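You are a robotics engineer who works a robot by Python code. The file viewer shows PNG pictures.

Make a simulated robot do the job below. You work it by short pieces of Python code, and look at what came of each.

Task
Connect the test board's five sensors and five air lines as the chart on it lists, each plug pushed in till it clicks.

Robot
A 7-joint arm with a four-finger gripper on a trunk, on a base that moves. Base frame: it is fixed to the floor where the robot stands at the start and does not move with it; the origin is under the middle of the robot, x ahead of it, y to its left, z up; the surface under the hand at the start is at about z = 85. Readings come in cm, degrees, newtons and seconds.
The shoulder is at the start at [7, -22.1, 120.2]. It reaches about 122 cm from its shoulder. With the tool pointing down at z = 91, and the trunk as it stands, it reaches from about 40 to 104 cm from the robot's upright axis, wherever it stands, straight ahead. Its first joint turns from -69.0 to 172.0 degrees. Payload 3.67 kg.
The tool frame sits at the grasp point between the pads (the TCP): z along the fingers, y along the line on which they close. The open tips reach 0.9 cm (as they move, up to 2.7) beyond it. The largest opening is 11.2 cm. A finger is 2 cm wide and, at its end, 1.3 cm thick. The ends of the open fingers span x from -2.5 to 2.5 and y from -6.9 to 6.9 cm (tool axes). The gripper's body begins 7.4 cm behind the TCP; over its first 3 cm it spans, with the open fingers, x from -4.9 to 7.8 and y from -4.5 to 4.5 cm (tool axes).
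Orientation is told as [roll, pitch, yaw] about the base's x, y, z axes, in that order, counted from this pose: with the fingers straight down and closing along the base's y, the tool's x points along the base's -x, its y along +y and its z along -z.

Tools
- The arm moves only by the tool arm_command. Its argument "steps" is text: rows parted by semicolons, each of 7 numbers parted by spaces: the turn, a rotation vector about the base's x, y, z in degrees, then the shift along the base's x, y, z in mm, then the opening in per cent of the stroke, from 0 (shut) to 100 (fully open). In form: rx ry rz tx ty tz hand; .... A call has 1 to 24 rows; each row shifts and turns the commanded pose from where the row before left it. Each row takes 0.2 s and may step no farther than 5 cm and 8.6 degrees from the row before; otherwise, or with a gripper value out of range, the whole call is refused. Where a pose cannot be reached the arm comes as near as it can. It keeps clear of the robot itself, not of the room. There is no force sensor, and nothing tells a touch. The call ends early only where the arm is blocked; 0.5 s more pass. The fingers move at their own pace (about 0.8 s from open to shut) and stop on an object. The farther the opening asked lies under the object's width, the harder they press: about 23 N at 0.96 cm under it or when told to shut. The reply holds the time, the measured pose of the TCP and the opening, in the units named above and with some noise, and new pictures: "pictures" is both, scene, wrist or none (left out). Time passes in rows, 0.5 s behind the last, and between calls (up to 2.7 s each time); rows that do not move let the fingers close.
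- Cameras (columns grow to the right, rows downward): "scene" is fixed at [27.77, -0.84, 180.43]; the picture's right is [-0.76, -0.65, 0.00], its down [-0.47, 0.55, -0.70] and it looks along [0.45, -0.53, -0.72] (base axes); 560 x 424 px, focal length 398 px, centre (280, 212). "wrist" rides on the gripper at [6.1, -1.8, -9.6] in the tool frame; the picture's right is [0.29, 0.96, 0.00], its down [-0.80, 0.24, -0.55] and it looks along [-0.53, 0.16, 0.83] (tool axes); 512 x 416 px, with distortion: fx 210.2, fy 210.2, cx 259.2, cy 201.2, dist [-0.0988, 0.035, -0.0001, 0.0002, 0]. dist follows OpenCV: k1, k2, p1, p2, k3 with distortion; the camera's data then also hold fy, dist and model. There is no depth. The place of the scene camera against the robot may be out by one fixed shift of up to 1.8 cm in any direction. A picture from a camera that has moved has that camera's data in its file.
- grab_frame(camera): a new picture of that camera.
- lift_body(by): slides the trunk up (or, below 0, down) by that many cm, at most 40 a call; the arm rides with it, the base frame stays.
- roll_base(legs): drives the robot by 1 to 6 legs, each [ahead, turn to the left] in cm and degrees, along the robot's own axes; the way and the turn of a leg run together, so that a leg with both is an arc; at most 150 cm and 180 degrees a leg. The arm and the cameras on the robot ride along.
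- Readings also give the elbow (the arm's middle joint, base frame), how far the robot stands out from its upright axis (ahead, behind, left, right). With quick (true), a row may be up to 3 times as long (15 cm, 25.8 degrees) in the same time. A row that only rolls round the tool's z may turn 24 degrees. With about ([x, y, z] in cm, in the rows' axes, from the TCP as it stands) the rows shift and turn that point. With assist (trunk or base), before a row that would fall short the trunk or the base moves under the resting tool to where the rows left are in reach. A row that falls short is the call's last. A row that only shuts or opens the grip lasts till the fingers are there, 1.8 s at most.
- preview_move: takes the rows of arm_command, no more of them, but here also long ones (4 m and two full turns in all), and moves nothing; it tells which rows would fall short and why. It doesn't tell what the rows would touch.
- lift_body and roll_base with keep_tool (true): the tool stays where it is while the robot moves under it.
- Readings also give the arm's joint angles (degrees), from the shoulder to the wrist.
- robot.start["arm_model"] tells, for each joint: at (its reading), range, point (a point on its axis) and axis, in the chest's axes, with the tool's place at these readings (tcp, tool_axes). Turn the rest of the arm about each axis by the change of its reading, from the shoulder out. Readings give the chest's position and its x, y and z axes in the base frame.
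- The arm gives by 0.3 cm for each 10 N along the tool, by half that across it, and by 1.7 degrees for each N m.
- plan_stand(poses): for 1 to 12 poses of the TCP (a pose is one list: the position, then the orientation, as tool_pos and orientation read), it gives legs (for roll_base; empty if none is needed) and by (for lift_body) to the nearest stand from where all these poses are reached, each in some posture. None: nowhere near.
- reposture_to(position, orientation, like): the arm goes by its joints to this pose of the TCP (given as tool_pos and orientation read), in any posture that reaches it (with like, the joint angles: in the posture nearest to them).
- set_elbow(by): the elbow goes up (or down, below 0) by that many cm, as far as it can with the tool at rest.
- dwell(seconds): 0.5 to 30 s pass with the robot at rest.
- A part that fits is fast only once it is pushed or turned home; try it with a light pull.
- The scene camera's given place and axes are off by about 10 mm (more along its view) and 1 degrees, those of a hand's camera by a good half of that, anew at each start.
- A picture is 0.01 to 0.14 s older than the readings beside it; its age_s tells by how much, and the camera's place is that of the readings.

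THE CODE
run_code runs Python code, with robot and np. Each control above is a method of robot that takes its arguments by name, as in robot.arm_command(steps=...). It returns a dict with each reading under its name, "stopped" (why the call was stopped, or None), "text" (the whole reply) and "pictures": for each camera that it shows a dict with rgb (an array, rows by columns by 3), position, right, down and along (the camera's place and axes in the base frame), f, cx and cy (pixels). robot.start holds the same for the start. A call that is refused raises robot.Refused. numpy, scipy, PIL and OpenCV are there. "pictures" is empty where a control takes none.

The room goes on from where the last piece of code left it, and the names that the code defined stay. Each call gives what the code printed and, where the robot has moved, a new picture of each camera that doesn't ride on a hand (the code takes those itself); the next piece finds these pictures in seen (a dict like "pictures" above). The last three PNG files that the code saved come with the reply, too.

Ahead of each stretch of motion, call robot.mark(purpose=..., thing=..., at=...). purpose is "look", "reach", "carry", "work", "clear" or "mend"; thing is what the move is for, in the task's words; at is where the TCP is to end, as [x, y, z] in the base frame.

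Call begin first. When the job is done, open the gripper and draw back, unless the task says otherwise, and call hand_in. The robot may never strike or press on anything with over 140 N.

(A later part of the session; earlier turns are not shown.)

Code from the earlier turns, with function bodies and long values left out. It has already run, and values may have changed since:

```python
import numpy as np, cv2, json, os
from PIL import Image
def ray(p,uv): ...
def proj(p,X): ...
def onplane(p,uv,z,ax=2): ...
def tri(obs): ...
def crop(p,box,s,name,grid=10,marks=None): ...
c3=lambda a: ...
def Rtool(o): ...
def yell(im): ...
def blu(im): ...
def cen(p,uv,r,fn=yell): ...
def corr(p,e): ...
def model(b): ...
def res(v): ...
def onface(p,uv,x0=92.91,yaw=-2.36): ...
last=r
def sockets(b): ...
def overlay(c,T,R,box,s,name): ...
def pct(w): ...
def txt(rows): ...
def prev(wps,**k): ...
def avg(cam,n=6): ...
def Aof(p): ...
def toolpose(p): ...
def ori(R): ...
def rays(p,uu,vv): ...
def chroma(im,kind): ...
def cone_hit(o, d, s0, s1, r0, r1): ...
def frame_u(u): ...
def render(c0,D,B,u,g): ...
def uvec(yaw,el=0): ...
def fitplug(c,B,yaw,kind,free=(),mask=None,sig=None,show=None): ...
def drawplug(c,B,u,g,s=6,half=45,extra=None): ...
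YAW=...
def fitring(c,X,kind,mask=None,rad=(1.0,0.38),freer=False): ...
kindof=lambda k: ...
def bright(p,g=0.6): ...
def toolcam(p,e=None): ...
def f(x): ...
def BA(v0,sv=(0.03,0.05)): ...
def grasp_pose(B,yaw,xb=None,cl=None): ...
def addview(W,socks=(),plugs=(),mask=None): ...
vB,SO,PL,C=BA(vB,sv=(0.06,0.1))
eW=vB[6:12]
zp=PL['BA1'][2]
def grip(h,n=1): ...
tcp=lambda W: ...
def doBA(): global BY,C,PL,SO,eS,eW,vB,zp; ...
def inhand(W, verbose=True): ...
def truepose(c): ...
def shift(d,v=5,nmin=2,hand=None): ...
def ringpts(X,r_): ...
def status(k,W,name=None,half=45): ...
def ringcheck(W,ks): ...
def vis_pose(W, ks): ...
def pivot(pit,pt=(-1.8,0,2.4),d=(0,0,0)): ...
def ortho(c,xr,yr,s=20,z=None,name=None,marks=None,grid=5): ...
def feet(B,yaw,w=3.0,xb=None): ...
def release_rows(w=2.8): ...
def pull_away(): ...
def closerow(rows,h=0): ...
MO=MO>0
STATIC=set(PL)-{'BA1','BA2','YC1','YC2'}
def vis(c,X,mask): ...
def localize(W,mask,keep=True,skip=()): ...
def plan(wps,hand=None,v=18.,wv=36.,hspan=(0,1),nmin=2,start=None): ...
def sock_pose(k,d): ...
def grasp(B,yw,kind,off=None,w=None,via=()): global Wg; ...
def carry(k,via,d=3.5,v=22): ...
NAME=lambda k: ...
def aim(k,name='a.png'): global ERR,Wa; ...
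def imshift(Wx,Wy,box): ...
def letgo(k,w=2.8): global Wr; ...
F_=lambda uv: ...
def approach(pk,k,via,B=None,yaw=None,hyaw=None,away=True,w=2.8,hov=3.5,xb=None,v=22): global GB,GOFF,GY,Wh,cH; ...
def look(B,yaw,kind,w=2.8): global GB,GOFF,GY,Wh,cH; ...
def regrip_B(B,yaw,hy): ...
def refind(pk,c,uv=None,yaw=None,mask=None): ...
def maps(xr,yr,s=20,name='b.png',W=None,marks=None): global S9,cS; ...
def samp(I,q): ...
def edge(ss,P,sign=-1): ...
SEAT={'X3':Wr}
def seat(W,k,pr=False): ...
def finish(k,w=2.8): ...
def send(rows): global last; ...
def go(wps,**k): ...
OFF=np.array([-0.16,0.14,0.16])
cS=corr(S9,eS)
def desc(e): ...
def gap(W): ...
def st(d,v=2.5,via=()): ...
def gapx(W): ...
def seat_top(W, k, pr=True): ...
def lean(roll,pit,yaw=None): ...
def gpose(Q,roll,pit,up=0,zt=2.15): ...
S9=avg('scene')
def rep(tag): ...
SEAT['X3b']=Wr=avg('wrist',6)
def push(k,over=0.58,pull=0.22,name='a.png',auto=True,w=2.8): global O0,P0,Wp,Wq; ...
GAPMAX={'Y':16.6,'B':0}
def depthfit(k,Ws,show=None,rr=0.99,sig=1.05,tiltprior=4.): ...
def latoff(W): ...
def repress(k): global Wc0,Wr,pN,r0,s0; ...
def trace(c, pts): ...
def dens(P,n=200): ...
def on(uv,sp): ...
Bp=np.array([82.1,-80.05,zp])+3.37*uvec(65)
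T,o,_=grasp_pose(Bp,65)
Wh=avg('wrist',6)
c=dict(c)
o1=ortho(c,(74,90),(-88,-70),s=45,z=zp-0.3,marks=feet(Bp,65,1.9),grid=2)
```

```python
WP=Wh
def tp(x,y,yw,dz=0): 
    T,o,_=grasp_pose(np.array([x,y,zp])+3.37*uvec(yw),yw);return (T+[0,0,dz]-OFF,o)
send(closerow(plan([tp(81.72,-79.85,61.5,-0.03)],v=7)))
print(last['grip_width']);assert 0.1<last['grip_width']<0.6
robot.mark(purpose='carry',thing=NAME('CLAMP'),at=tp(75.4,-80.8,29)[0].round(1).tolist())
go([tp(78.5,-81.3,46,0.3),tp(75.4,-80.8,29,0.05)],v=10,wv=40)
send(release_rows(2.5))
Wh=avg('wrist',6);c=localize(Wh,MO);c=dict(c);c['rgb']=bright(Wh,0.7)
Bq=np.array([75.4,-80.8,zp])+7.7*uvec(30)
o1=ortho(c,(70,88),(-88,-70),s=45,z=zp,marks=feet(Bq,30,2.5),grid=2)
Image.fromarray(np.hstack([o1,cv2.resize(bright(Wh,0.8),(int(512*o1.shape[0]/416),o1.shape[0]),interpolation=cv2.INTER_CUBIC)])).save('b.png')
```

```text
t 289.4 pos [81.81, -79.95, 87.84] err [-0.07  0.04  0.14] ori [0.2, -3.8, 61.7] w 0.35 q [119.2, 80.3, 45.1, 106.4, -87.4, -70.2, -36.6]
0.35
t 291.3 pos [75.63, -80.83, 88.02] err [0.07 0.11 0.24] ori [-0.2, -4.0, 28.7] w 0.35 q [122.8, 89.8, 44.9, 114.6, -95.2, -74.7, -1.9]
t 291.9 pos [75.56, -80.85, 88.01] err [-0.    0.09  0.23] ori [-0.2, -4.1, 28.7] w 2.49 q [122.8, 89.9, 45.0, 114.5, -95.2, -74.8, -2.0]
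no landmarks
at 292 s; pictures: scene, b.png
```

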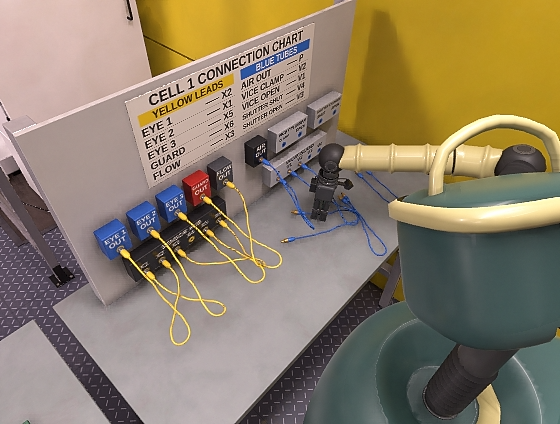

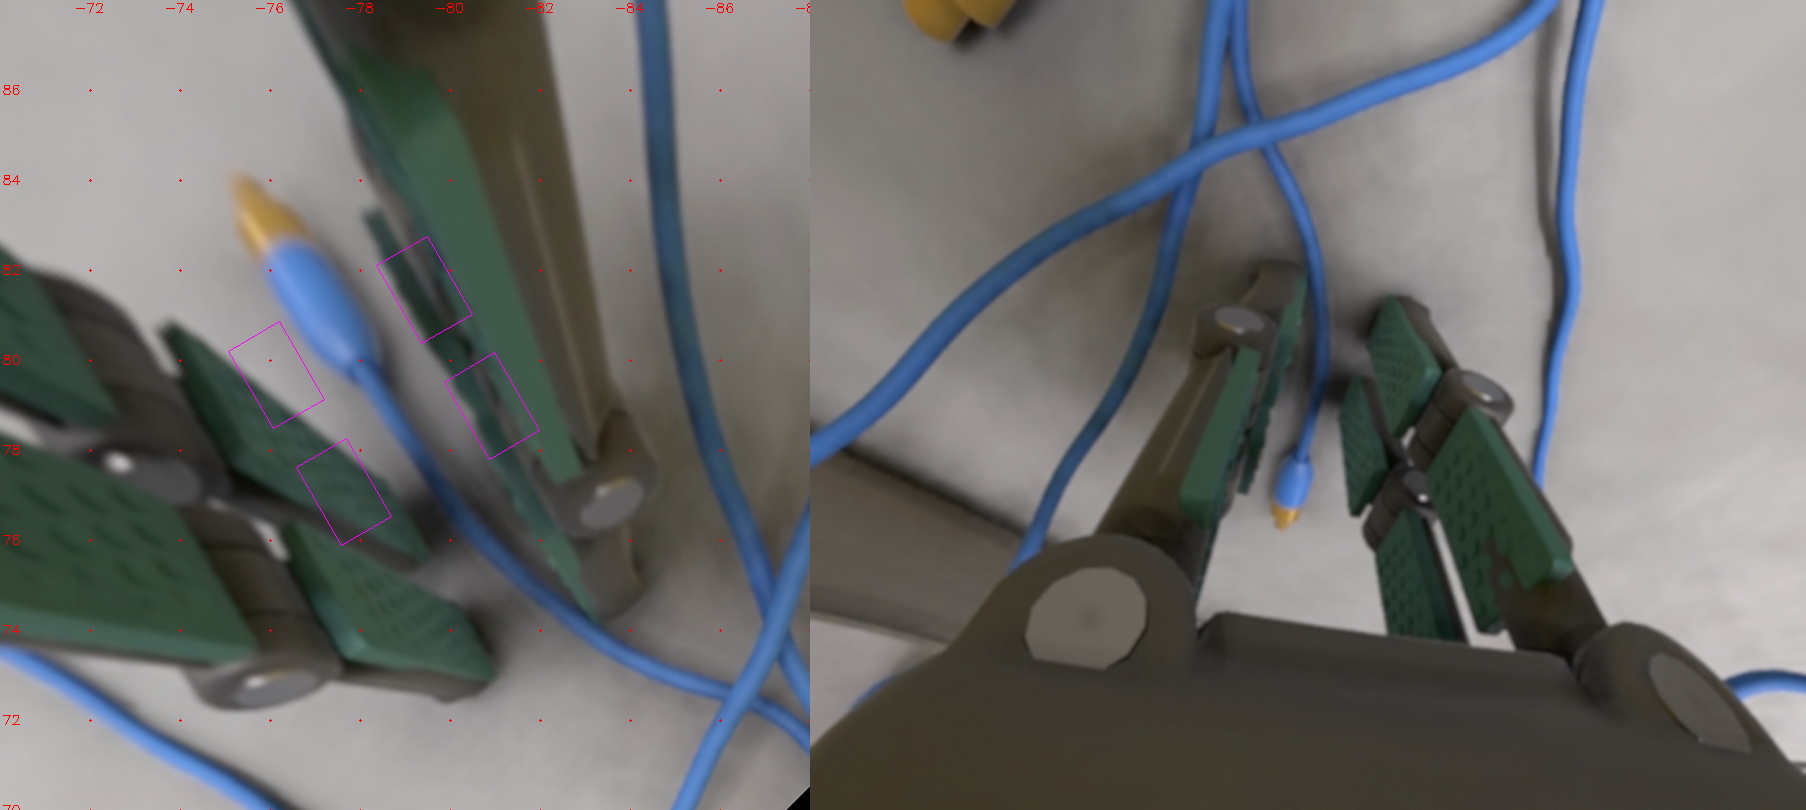

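```python
look(np.array([82.1,-76.6,zp]),32,'B',2.5)
robot.mark(purpose='reach',thing=NAME('CLAMP'),at=grasp_pose(GB,GY)[0].round(1).tolist())
T,o,_=grasp_pose(GB,GY)
send(plan([(T-GOFF+[0,0,0.03],o)],v=8))
Wh=avg('wrist',6);c=localize(Wh,MO);sh=[];B2,y2,e,_=fitplug(c,GB,GY,'B',mask=MO,show=sh);Tt,R=truepose(c);print(B2,y2,e,'in tool',(R.T@(B2-Tt)).round(2))
o1=drawplug(*sh[0],s=7,half=62)
Image.fromarray(np.hstack([o1,cv2.resize(Wh['rgb'],(int(512*o1.shape[0]/416),o1.shape[0]),interpolation=cv2.INTER_CUBIC)])).save('a.png')
```

```text
no landmarks
plug [ 81.66 -76.66  85.61] moved [-0.44 -0.06  0.  ] yaw 33.9 fit 0.06 GOFF [-0.08  0.05  0.27]
t 293.6 pos [78.95, -78.29, 87.89] err [0.   0.3  0.24] ori [-0.1, -4.0, 33.9] w 2.49 q [121.4, 83.2, 43.9, 112.2, -92.1, -71.0, -4.7]
no landmarks
[ 80.64478165 -76.03584503  85.60773409] 52.76910277901602 0.46572315934896524 in tool [-2.69  0.94  2.47]
at 294 s; pictures: scene, b.png, a.png
```

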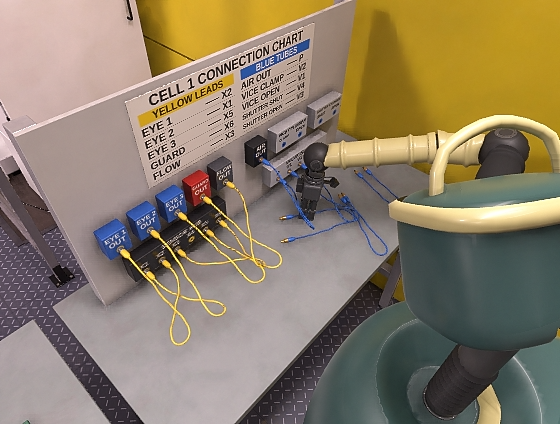

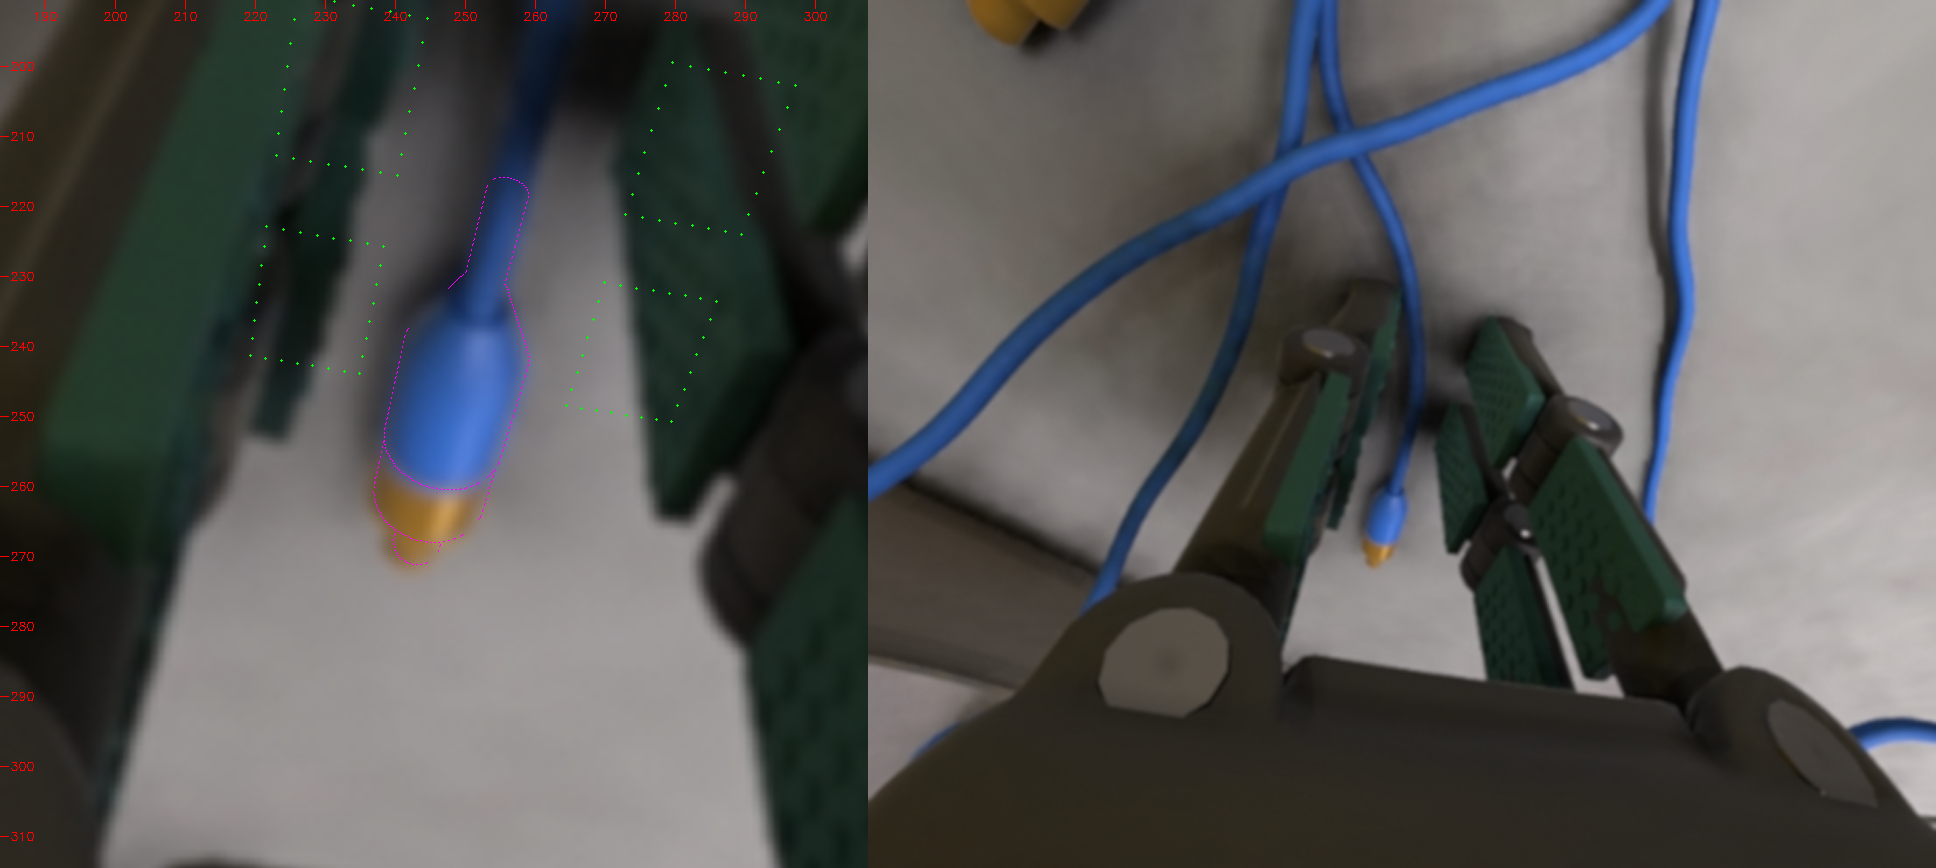

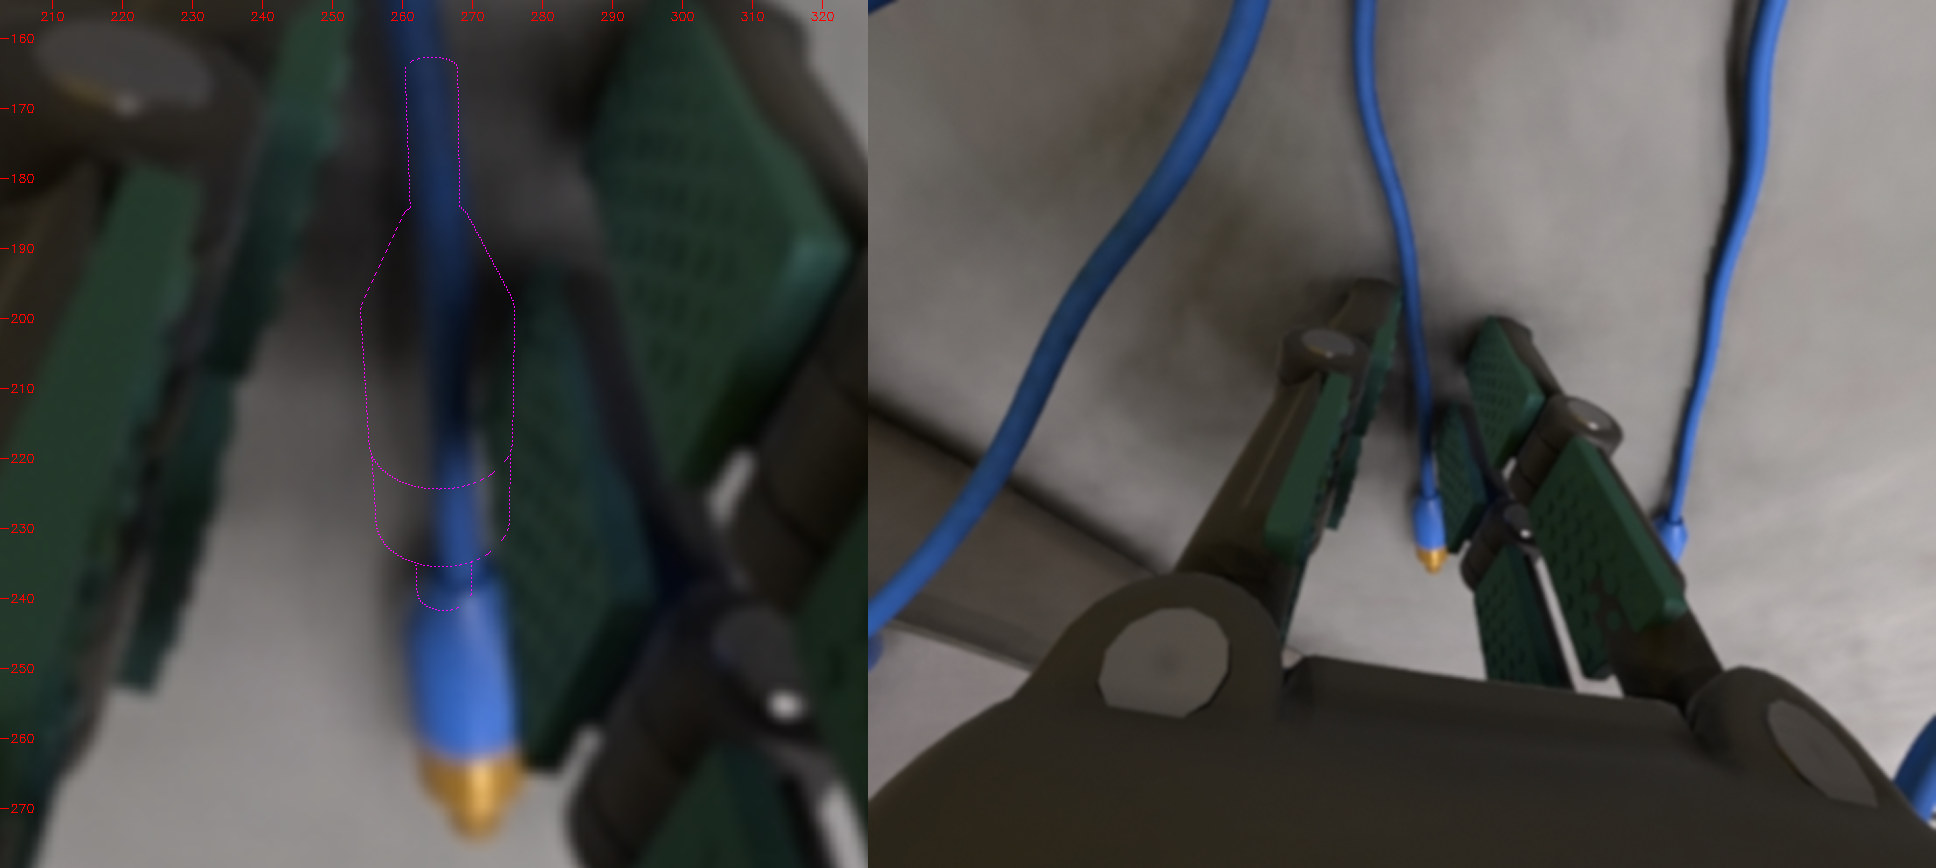

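```python
maps((48,95),(-105,-58),s=17,W=Wh)
crop(S9,(270,160,400,275),10,'c.png')
```

```text
at 294 s; pictures: b.png, c.png
```

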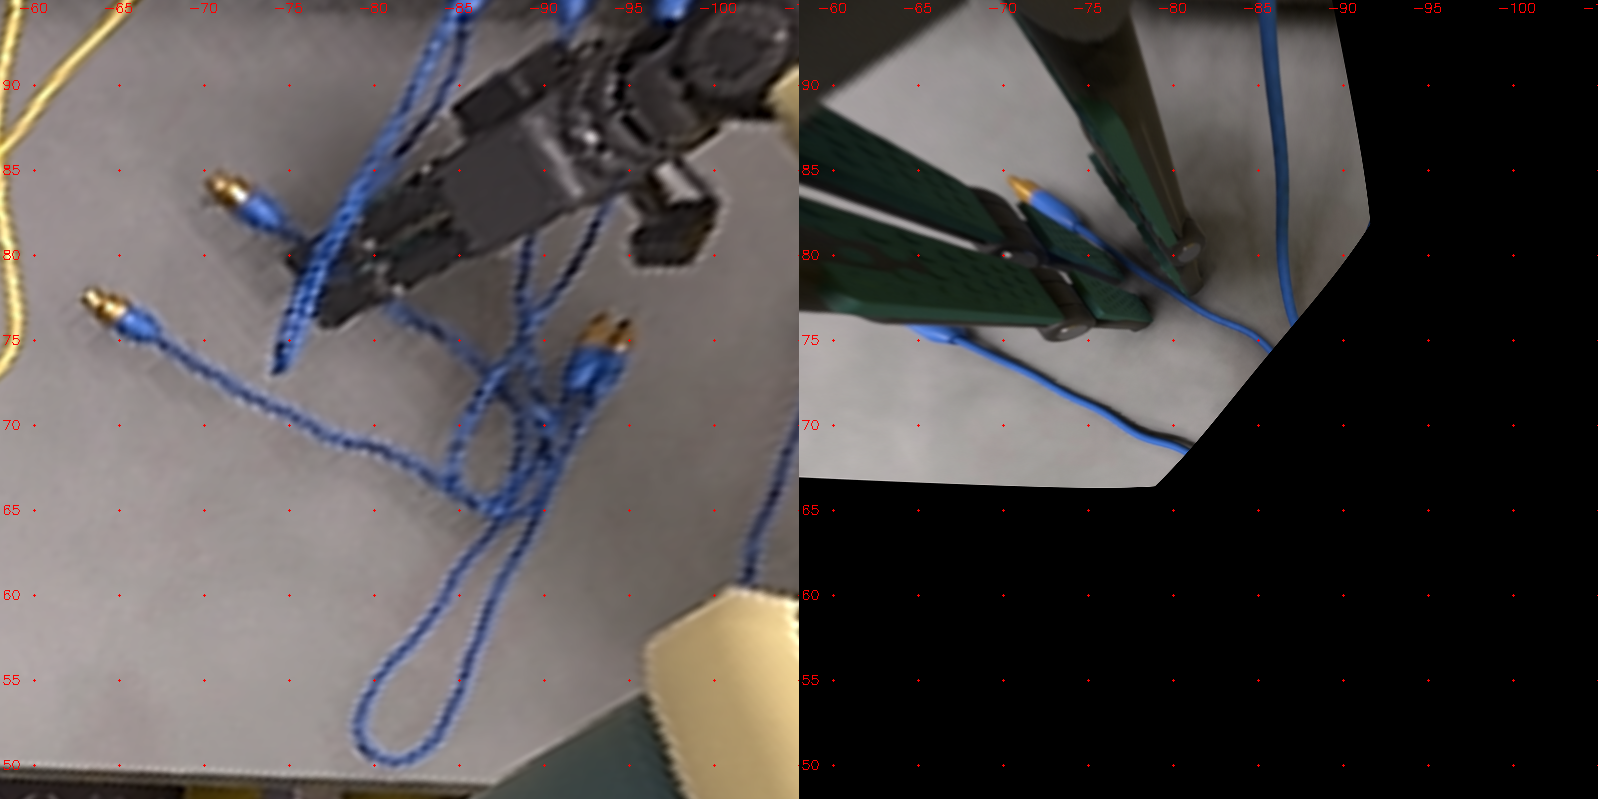

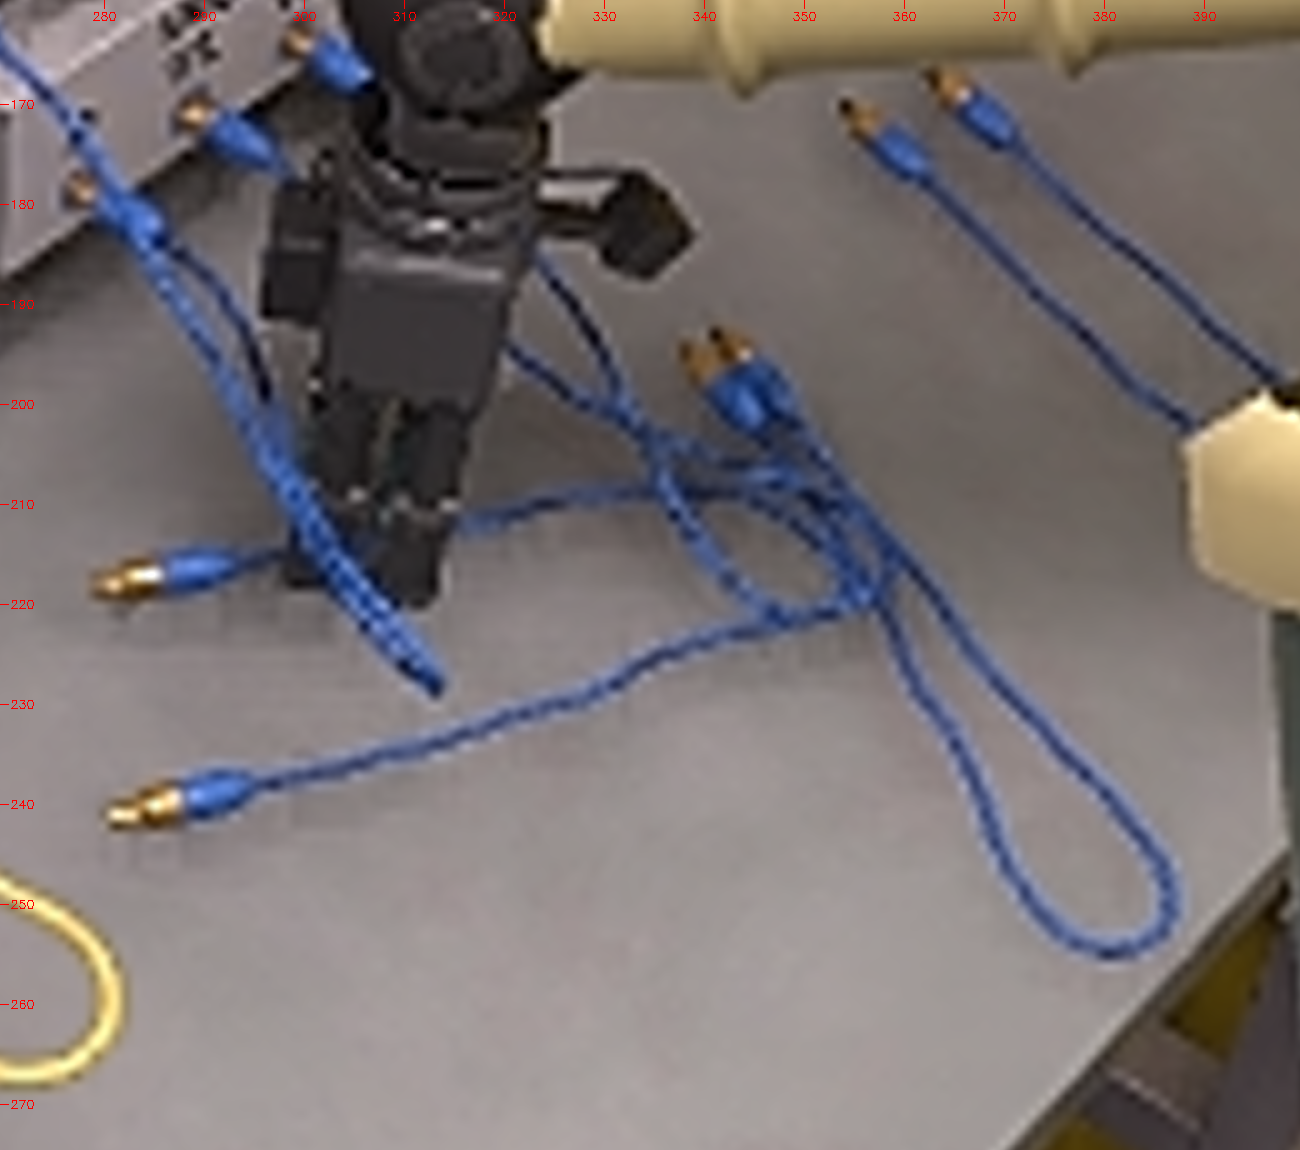

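```python
robot.mark(purpose='reach',thing=NAME('CLAMP'),at=[81.2,-75.3,87.9])
send(plan([tp(79.0,-78.25,50,0.05),tp(79.15,-78.05,54,1.2)],v=6,wv=40,hand=pct(3.1),hspan=(0,0.5)))
look(np.array([83.3,-72.6,zp]),52,'B',3.1)
```

```text
t 295.1 pos [79.12, -78.14, 89.04] err [-0.19  0.05  0.11] ori [0.0, -3.9, 53.6] w 3.08 q [122.6, 82.8, 43.9, 111.4, -89.5, -72.2, -25.4]
no landmarks
plug [ 82.96 -72.23  85.61] moved [-0.34  0.37  0.  ] yaw 58.9 fit 0.064 GOFF [-0.09  0.09  0.14]
at 295 s; pictures: scene, b.png
```

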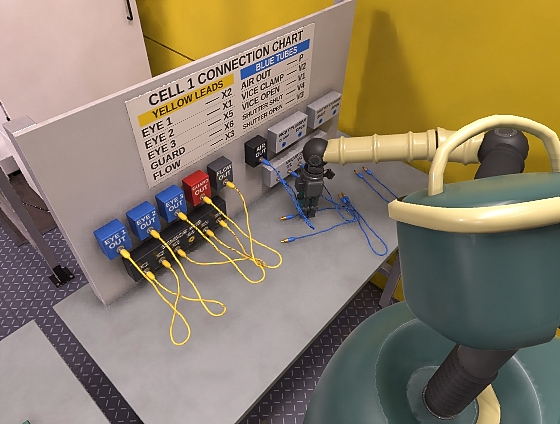

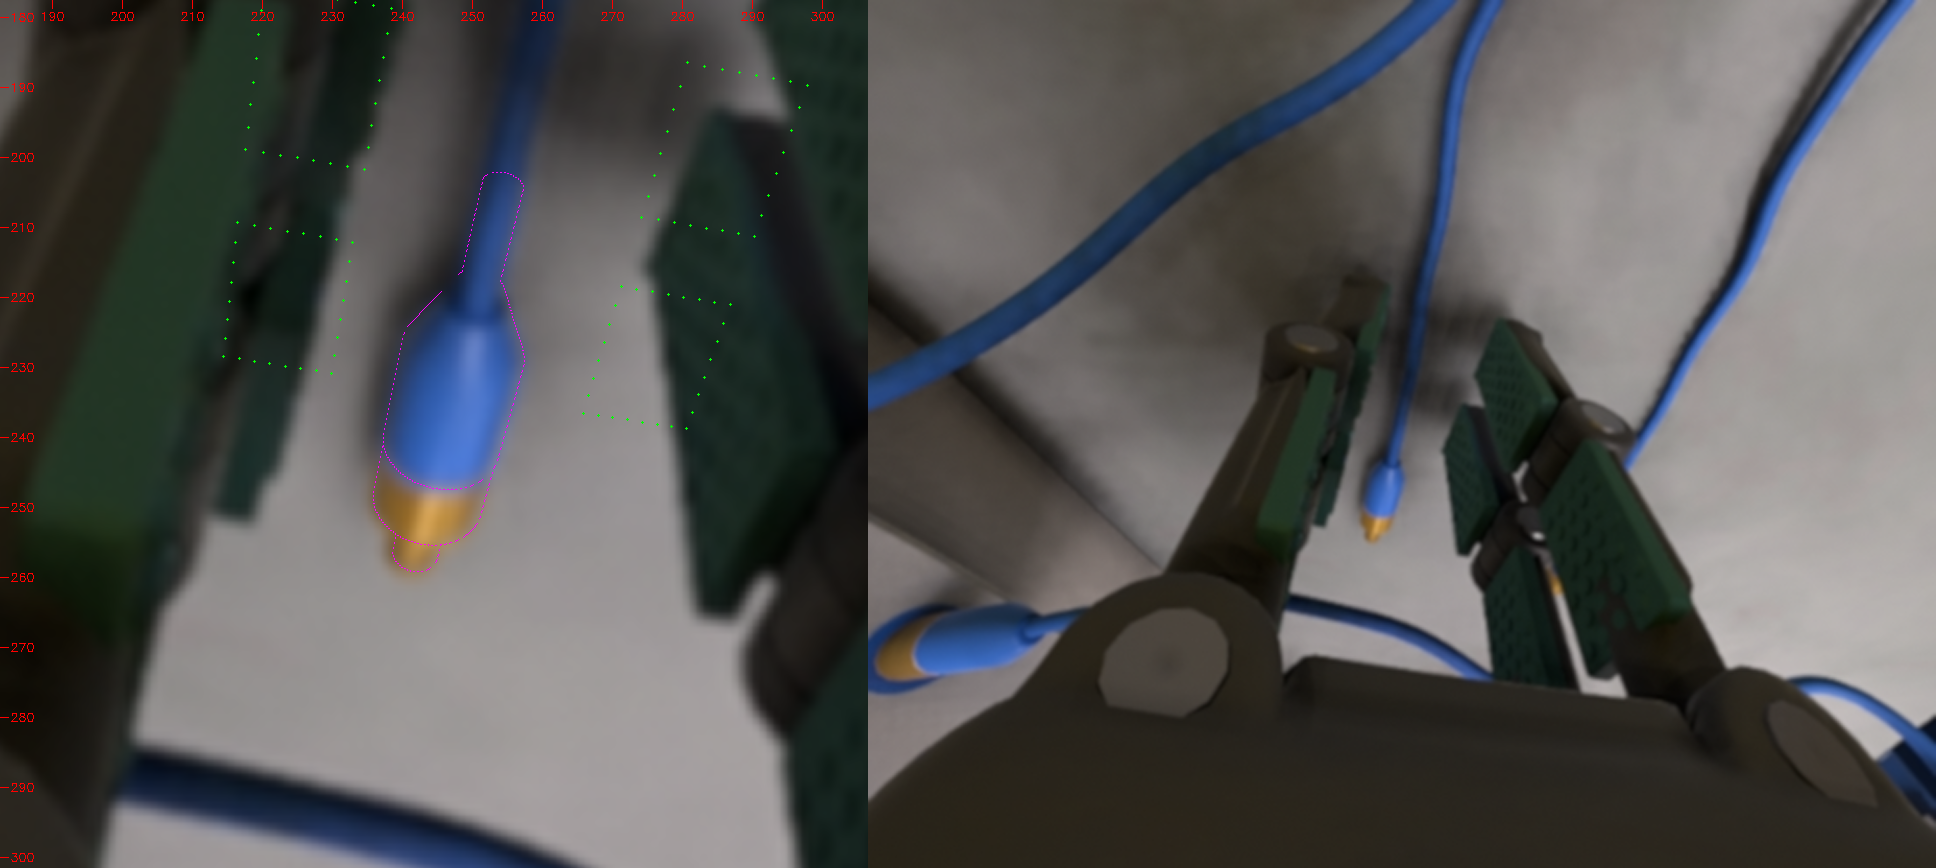

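```python
M=GB-1.15*uvec(GY);yw=56.5;Bg=M+1.15*uvec(yw);T,o,_=grasp_pose(Bg,yw)
grasp(Bg,yw,'B',off=GOFF,w=2.7,via=[(T-0.6*uvec(yw)+[0,0,0.9]-GOFF,o)])
s=inhand(Wg,False)
Image.fromarray(cv2.resize(bright(Wg,0.8),None,fx=2.5,fy=2.5,interpolation=cv2.INTER_CUBIC)).save('b.png')
if abs(s)<0.4:
    carry('CLAMP',[(np.array([79.4,-77.9,90.3]),np.array([0,-4,48.])),(np.array([77.9,-79.6,92.3]),np.array([0,-4,24.])),(np.array([77.9,-80.3,97.0]),np.array([0,-4,6.])),(np.array([80.8,-80.7,105.0]),None)],v=18)
    aim('CLAMP','c.png')
    maps((48,95),(-105,-58),s=17)
```

```text
t 296.9 pos [81.21, -74.77, 87.82] err [-0.02  0.39  0.08] ori [0.0, -3.9, 56.5] w 1.4 q [120.8, 77.7, 43.2, 111.1, -88.4, -68.7, -24.8]
edge shift along axis -0.083 step 0.86
t 300.2 pos [83.24, -80.55, 108.55] err [-0.12  0.12  0.01] ori [0.0, -4.2, -2.1] w 1.4 q [133.6, 80.1, 53.3, 106.2, -83.6, -90.5, 27.8]
marks ['CLAMP', 'V3', 'V4', 'VOPEN'] rms 0.42 fix [0.1  0.11 0.03] true-CMD [-0.09  0.16  0.1 ] [ 0.08 -0.22 -0.02]
edge shift along axis -0.115 step 0.82
ring fit [-0.   -0.   -0.01] 4.3 socket - tip [ 3.54 -0.03  0.03]
at 300 s; pictures: scene, c.png, b.png
```

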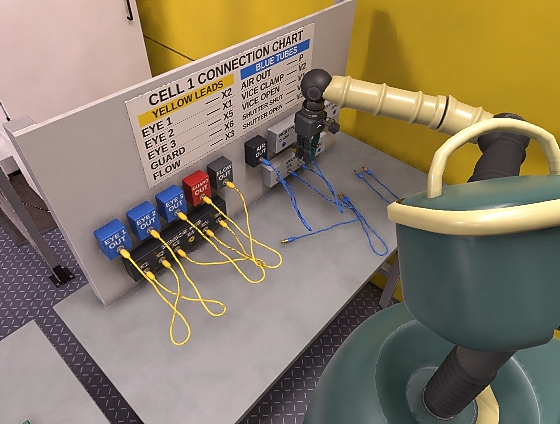

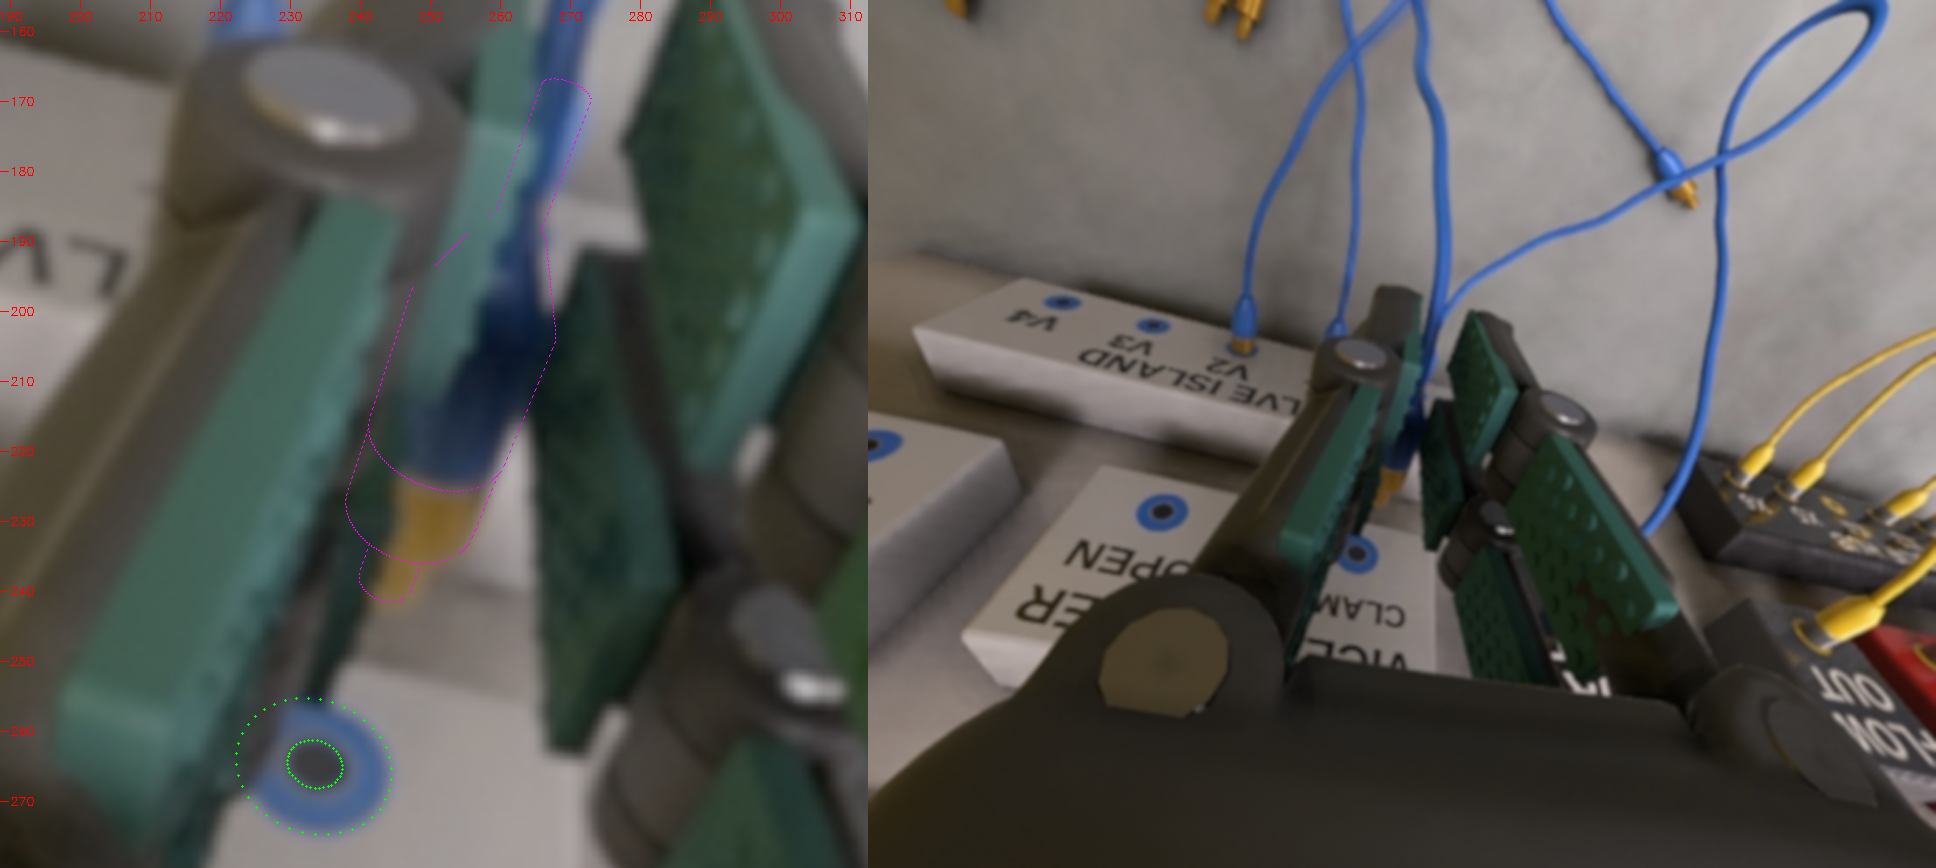

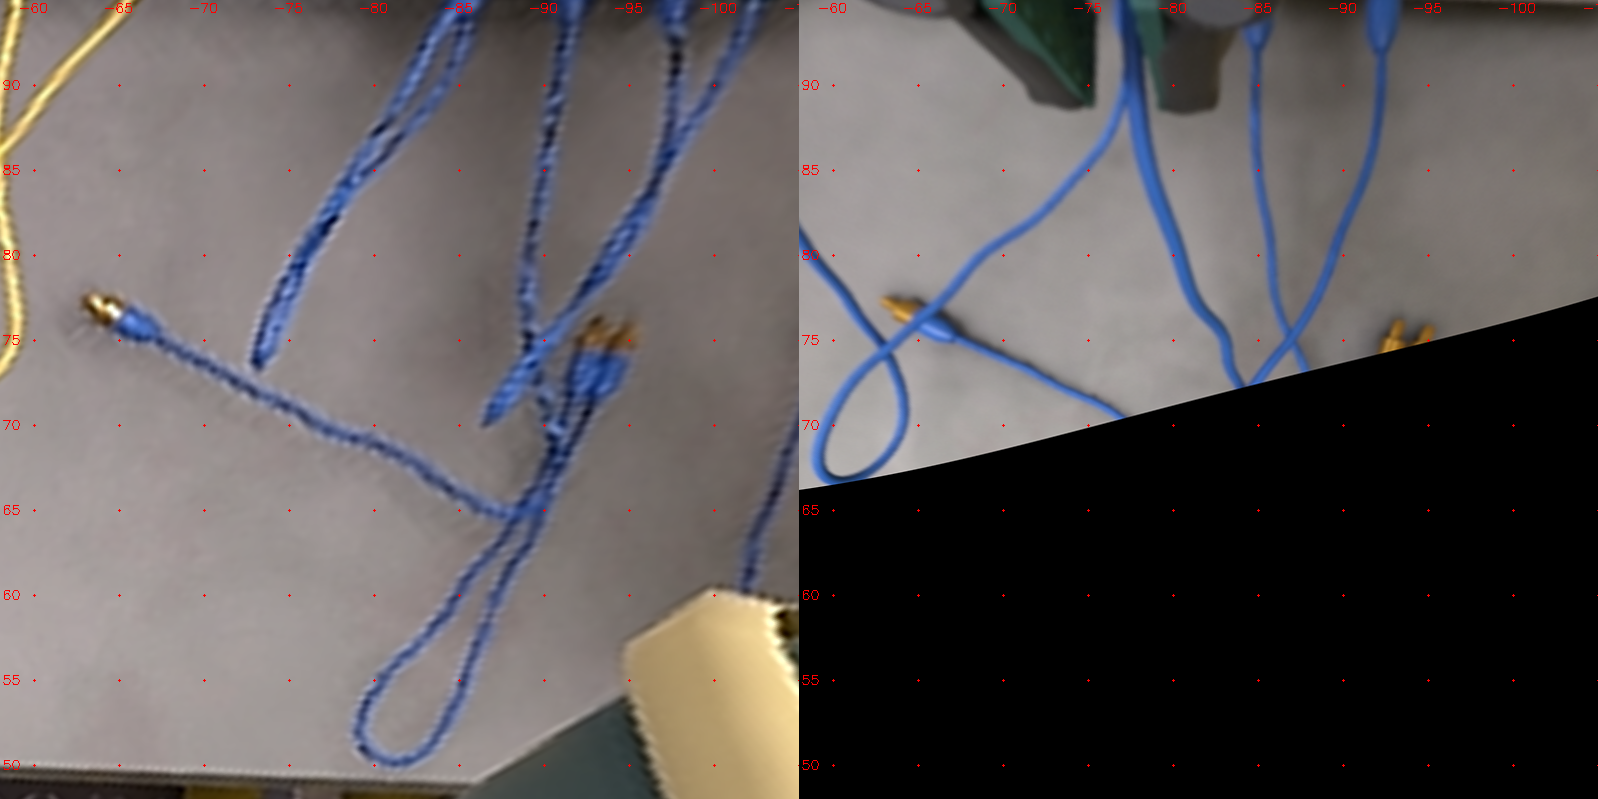

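```python
if push('CLAMP'): SEAT['CLAMP']=Wr;seat(Wr,'CLAMP')
maps((48,95),(-105,-52),s=15)
crop(S9,(240,130,400,275),8,'c.png')
```

```text
t 302.3 pos [87.82, -80.73, 108.67] err [-0.73  0.16  0.09] ori [0.2, -3.7, -2.2] w 1.4 q [131.2, 74.0, 52.1, 99.2, -80.9, -87.1, 25.5]
pin depth 1.04 lag [ 0.61 -0.02 -0.09] slid -0.01 gap 15.12
t 303.1 pos [87.81, -80.72, 108.65] err [0.01 0.14 0.07] ori [-0.2, -4.0, -2.2] w 1.4 q [131.6, 74.4, 52.0, 99.8, -81.5, -87.2, 25.8]
under pull: hand moved [-0.01  0.01 -0.02] plug slid -0.01 face moved px [-0.28  0.07] gap 15.05
t 303.7 pos [87.92, -80.71, 108.56] err [ 0.12  0.15 -0.02] ori [0.3, -3.6, -2.3] w 2.79 q [131.5, 74.4, 52.0, 99.6, -81.0, -87.2, 25.5]
spring back [ 0.11  0.01 -0.09]
on release face moved px [1.29 2.27]
HOLDS
CLAMP body edge from face 1.15 [1.15 1.14 1.15 1.15 1.16] ring inner edge 0.62 view slope 1.03
at 304 s; pictures: scene, a.png, b.png, c.png
```

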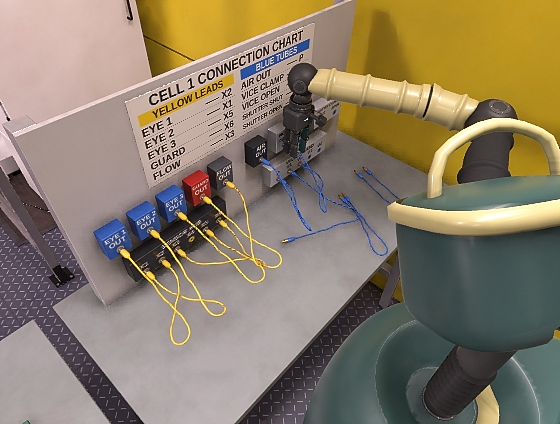

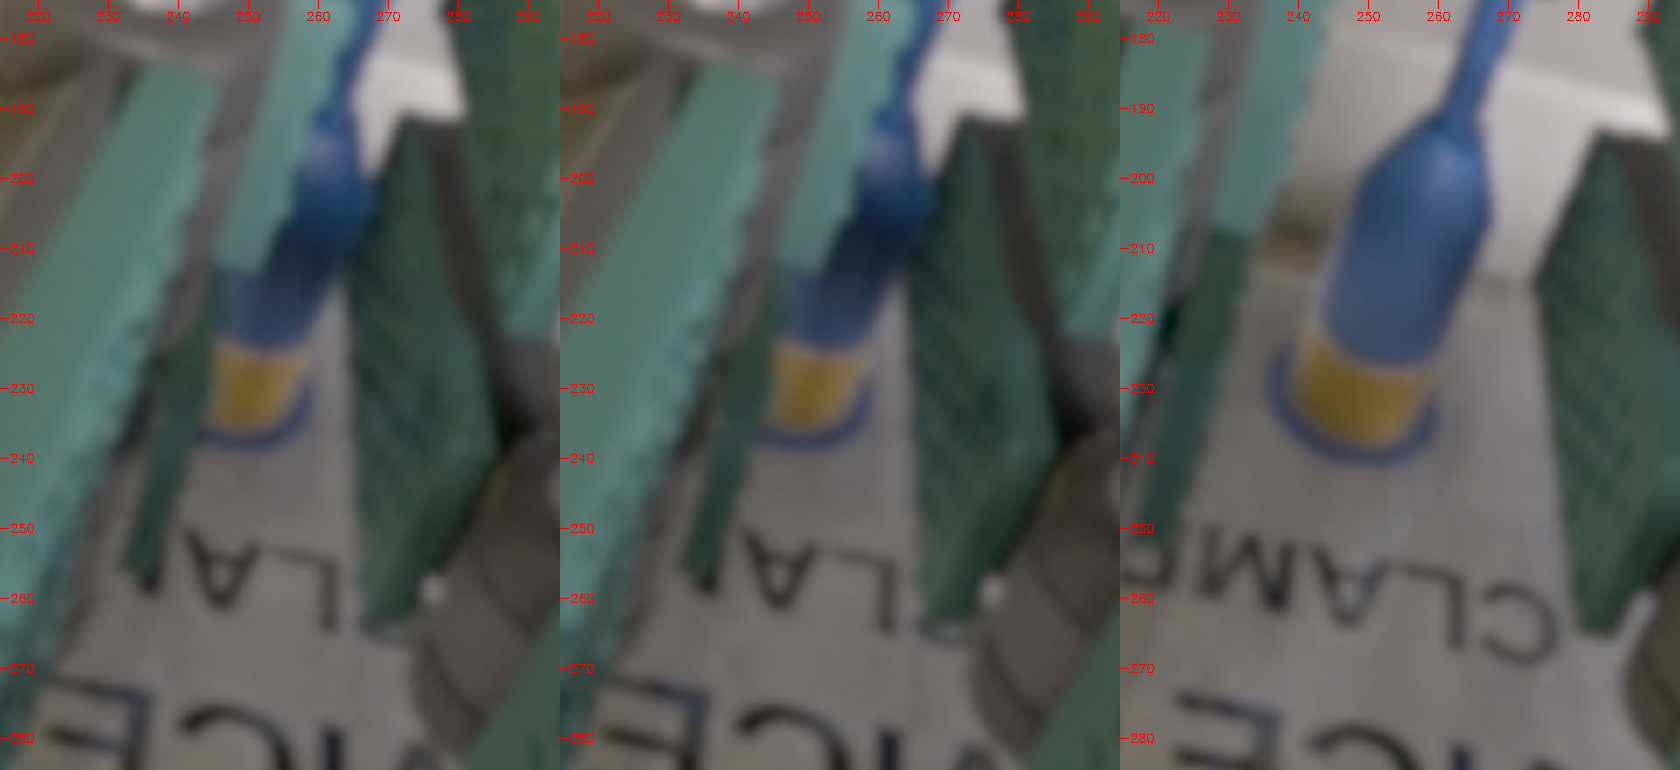

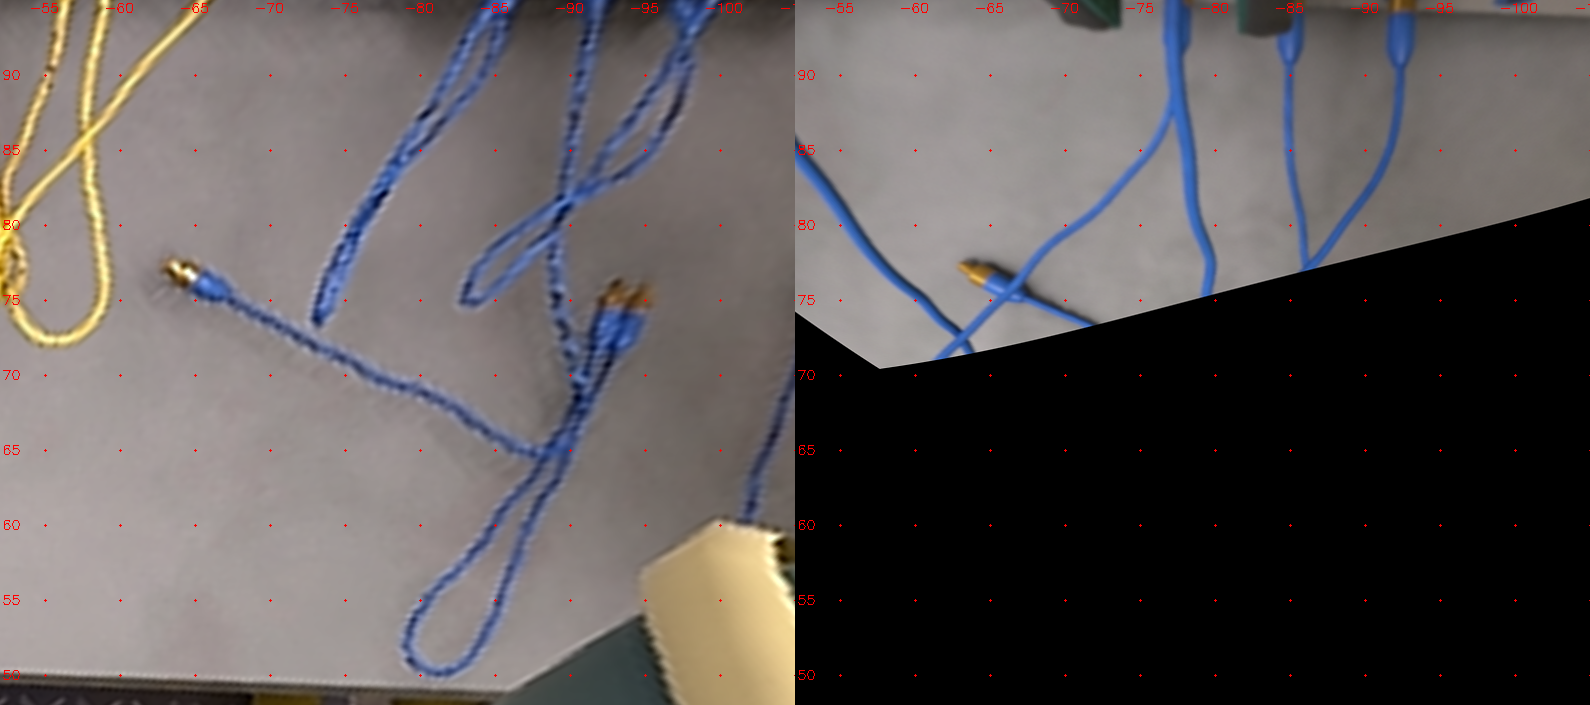

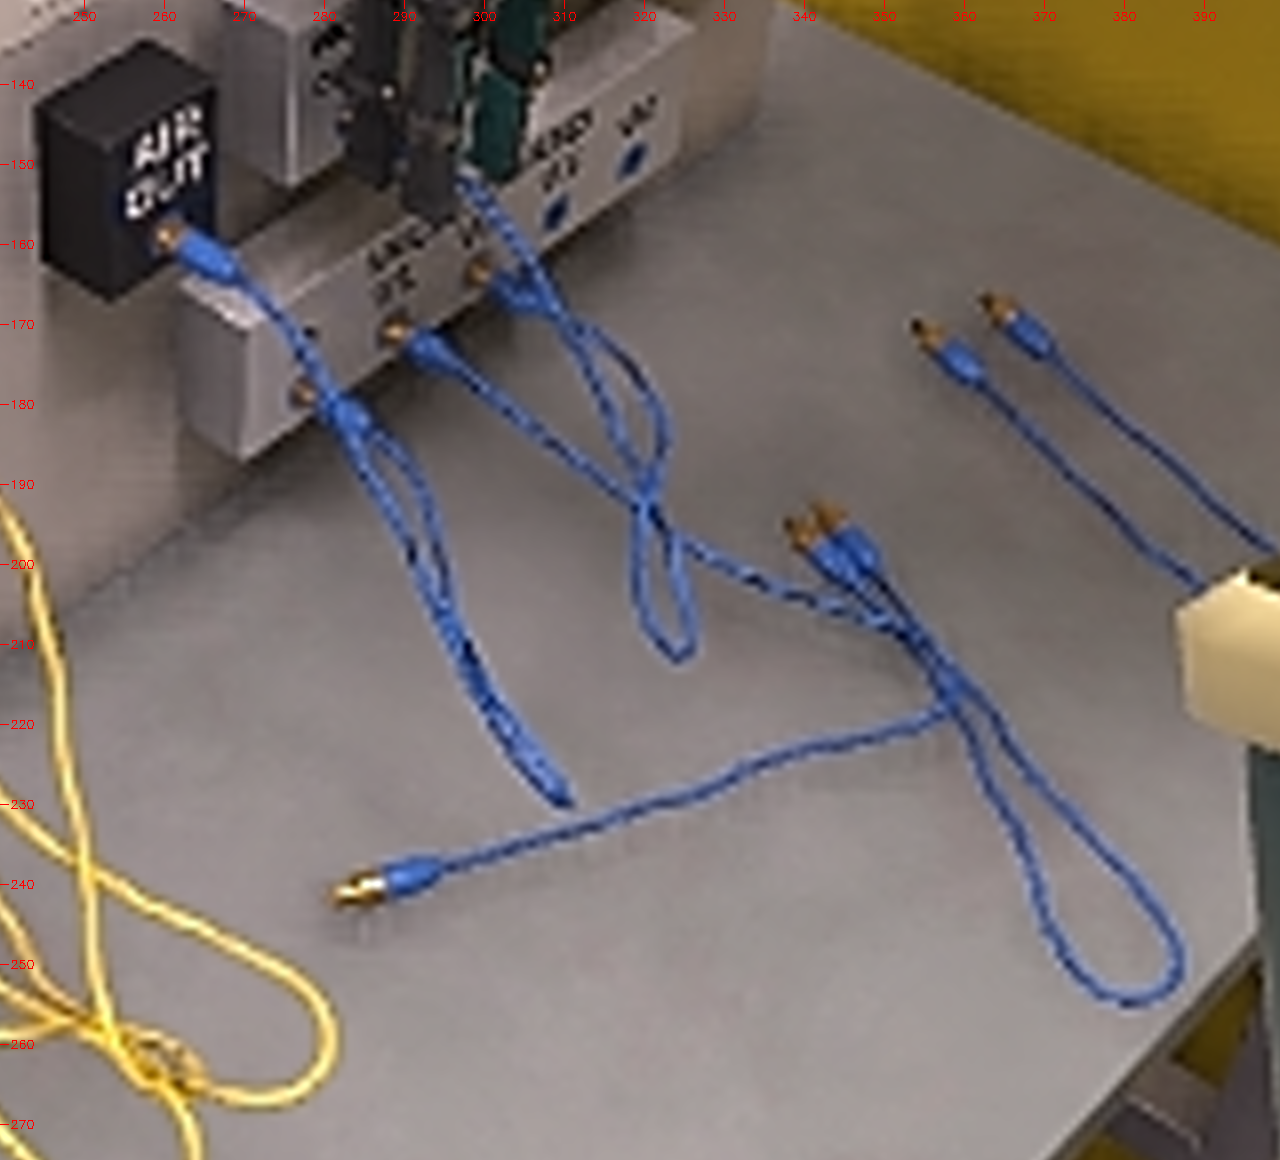

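```python
print('BB loop end',[onplane(cS,np.array([324.5,212]),z).round(1) for z in(94,96,98)],'BA',onplane(cS,np.array([310.5,230]),95.3).round(1))
PL['BC1']=np.array([75.9,-65.8,zp]);YAW['BC1']=60
B,yw=refind('BC1',cS);STATIC-= {'BD1','BD2'}
T,o,_=grasp_pose(B,yw);print(T)
approach('BC1','VOPEN',[(np.array([78.0,-76.0,110.0]),np.array([0,-4,8.])),(np.array([73.3,-73.8,101.0]),np.array([0,-4,28.])),(np.array([73.0,-72.6,93.0]),np.array([0,-4,50.]))],B=B,yaw=yw,w=2.8,hov=3.2,v=20)
S9=avg('scene');crop(S9,(240,130,400,275),7,'c.png')
```

```text
BB loop end [array([ 70.7, -75.7,  94. ]), array([ 69.8, -73.9,  96. ]), array([ 68.8, -72.2,  98. ])] BA [ 68.9 -65.8  95.3]
BC1 [ 76.45 -64.98  85.61] 60.2 0.067
[ 74.78149534 -67.90274568  87.88559693]
t 307.1 pos [74.84, -67.8, 91.1] err [-0.1   0.24  0.17] ori [0.0, -4.1, 60.0] w 2.79 q [122.0, 81.1, 46.1, 123.7, -91.6, -73.5, -17.7]
no landmarks
plug [ 76.33 -64.84  85.61] moved [-0.13  0.14  0.  ] yaw 64.0 fit 0.053 GOFF [-0.12  0.12  0.24]
at 308 s; pictures: scene, b.png, c.png
```

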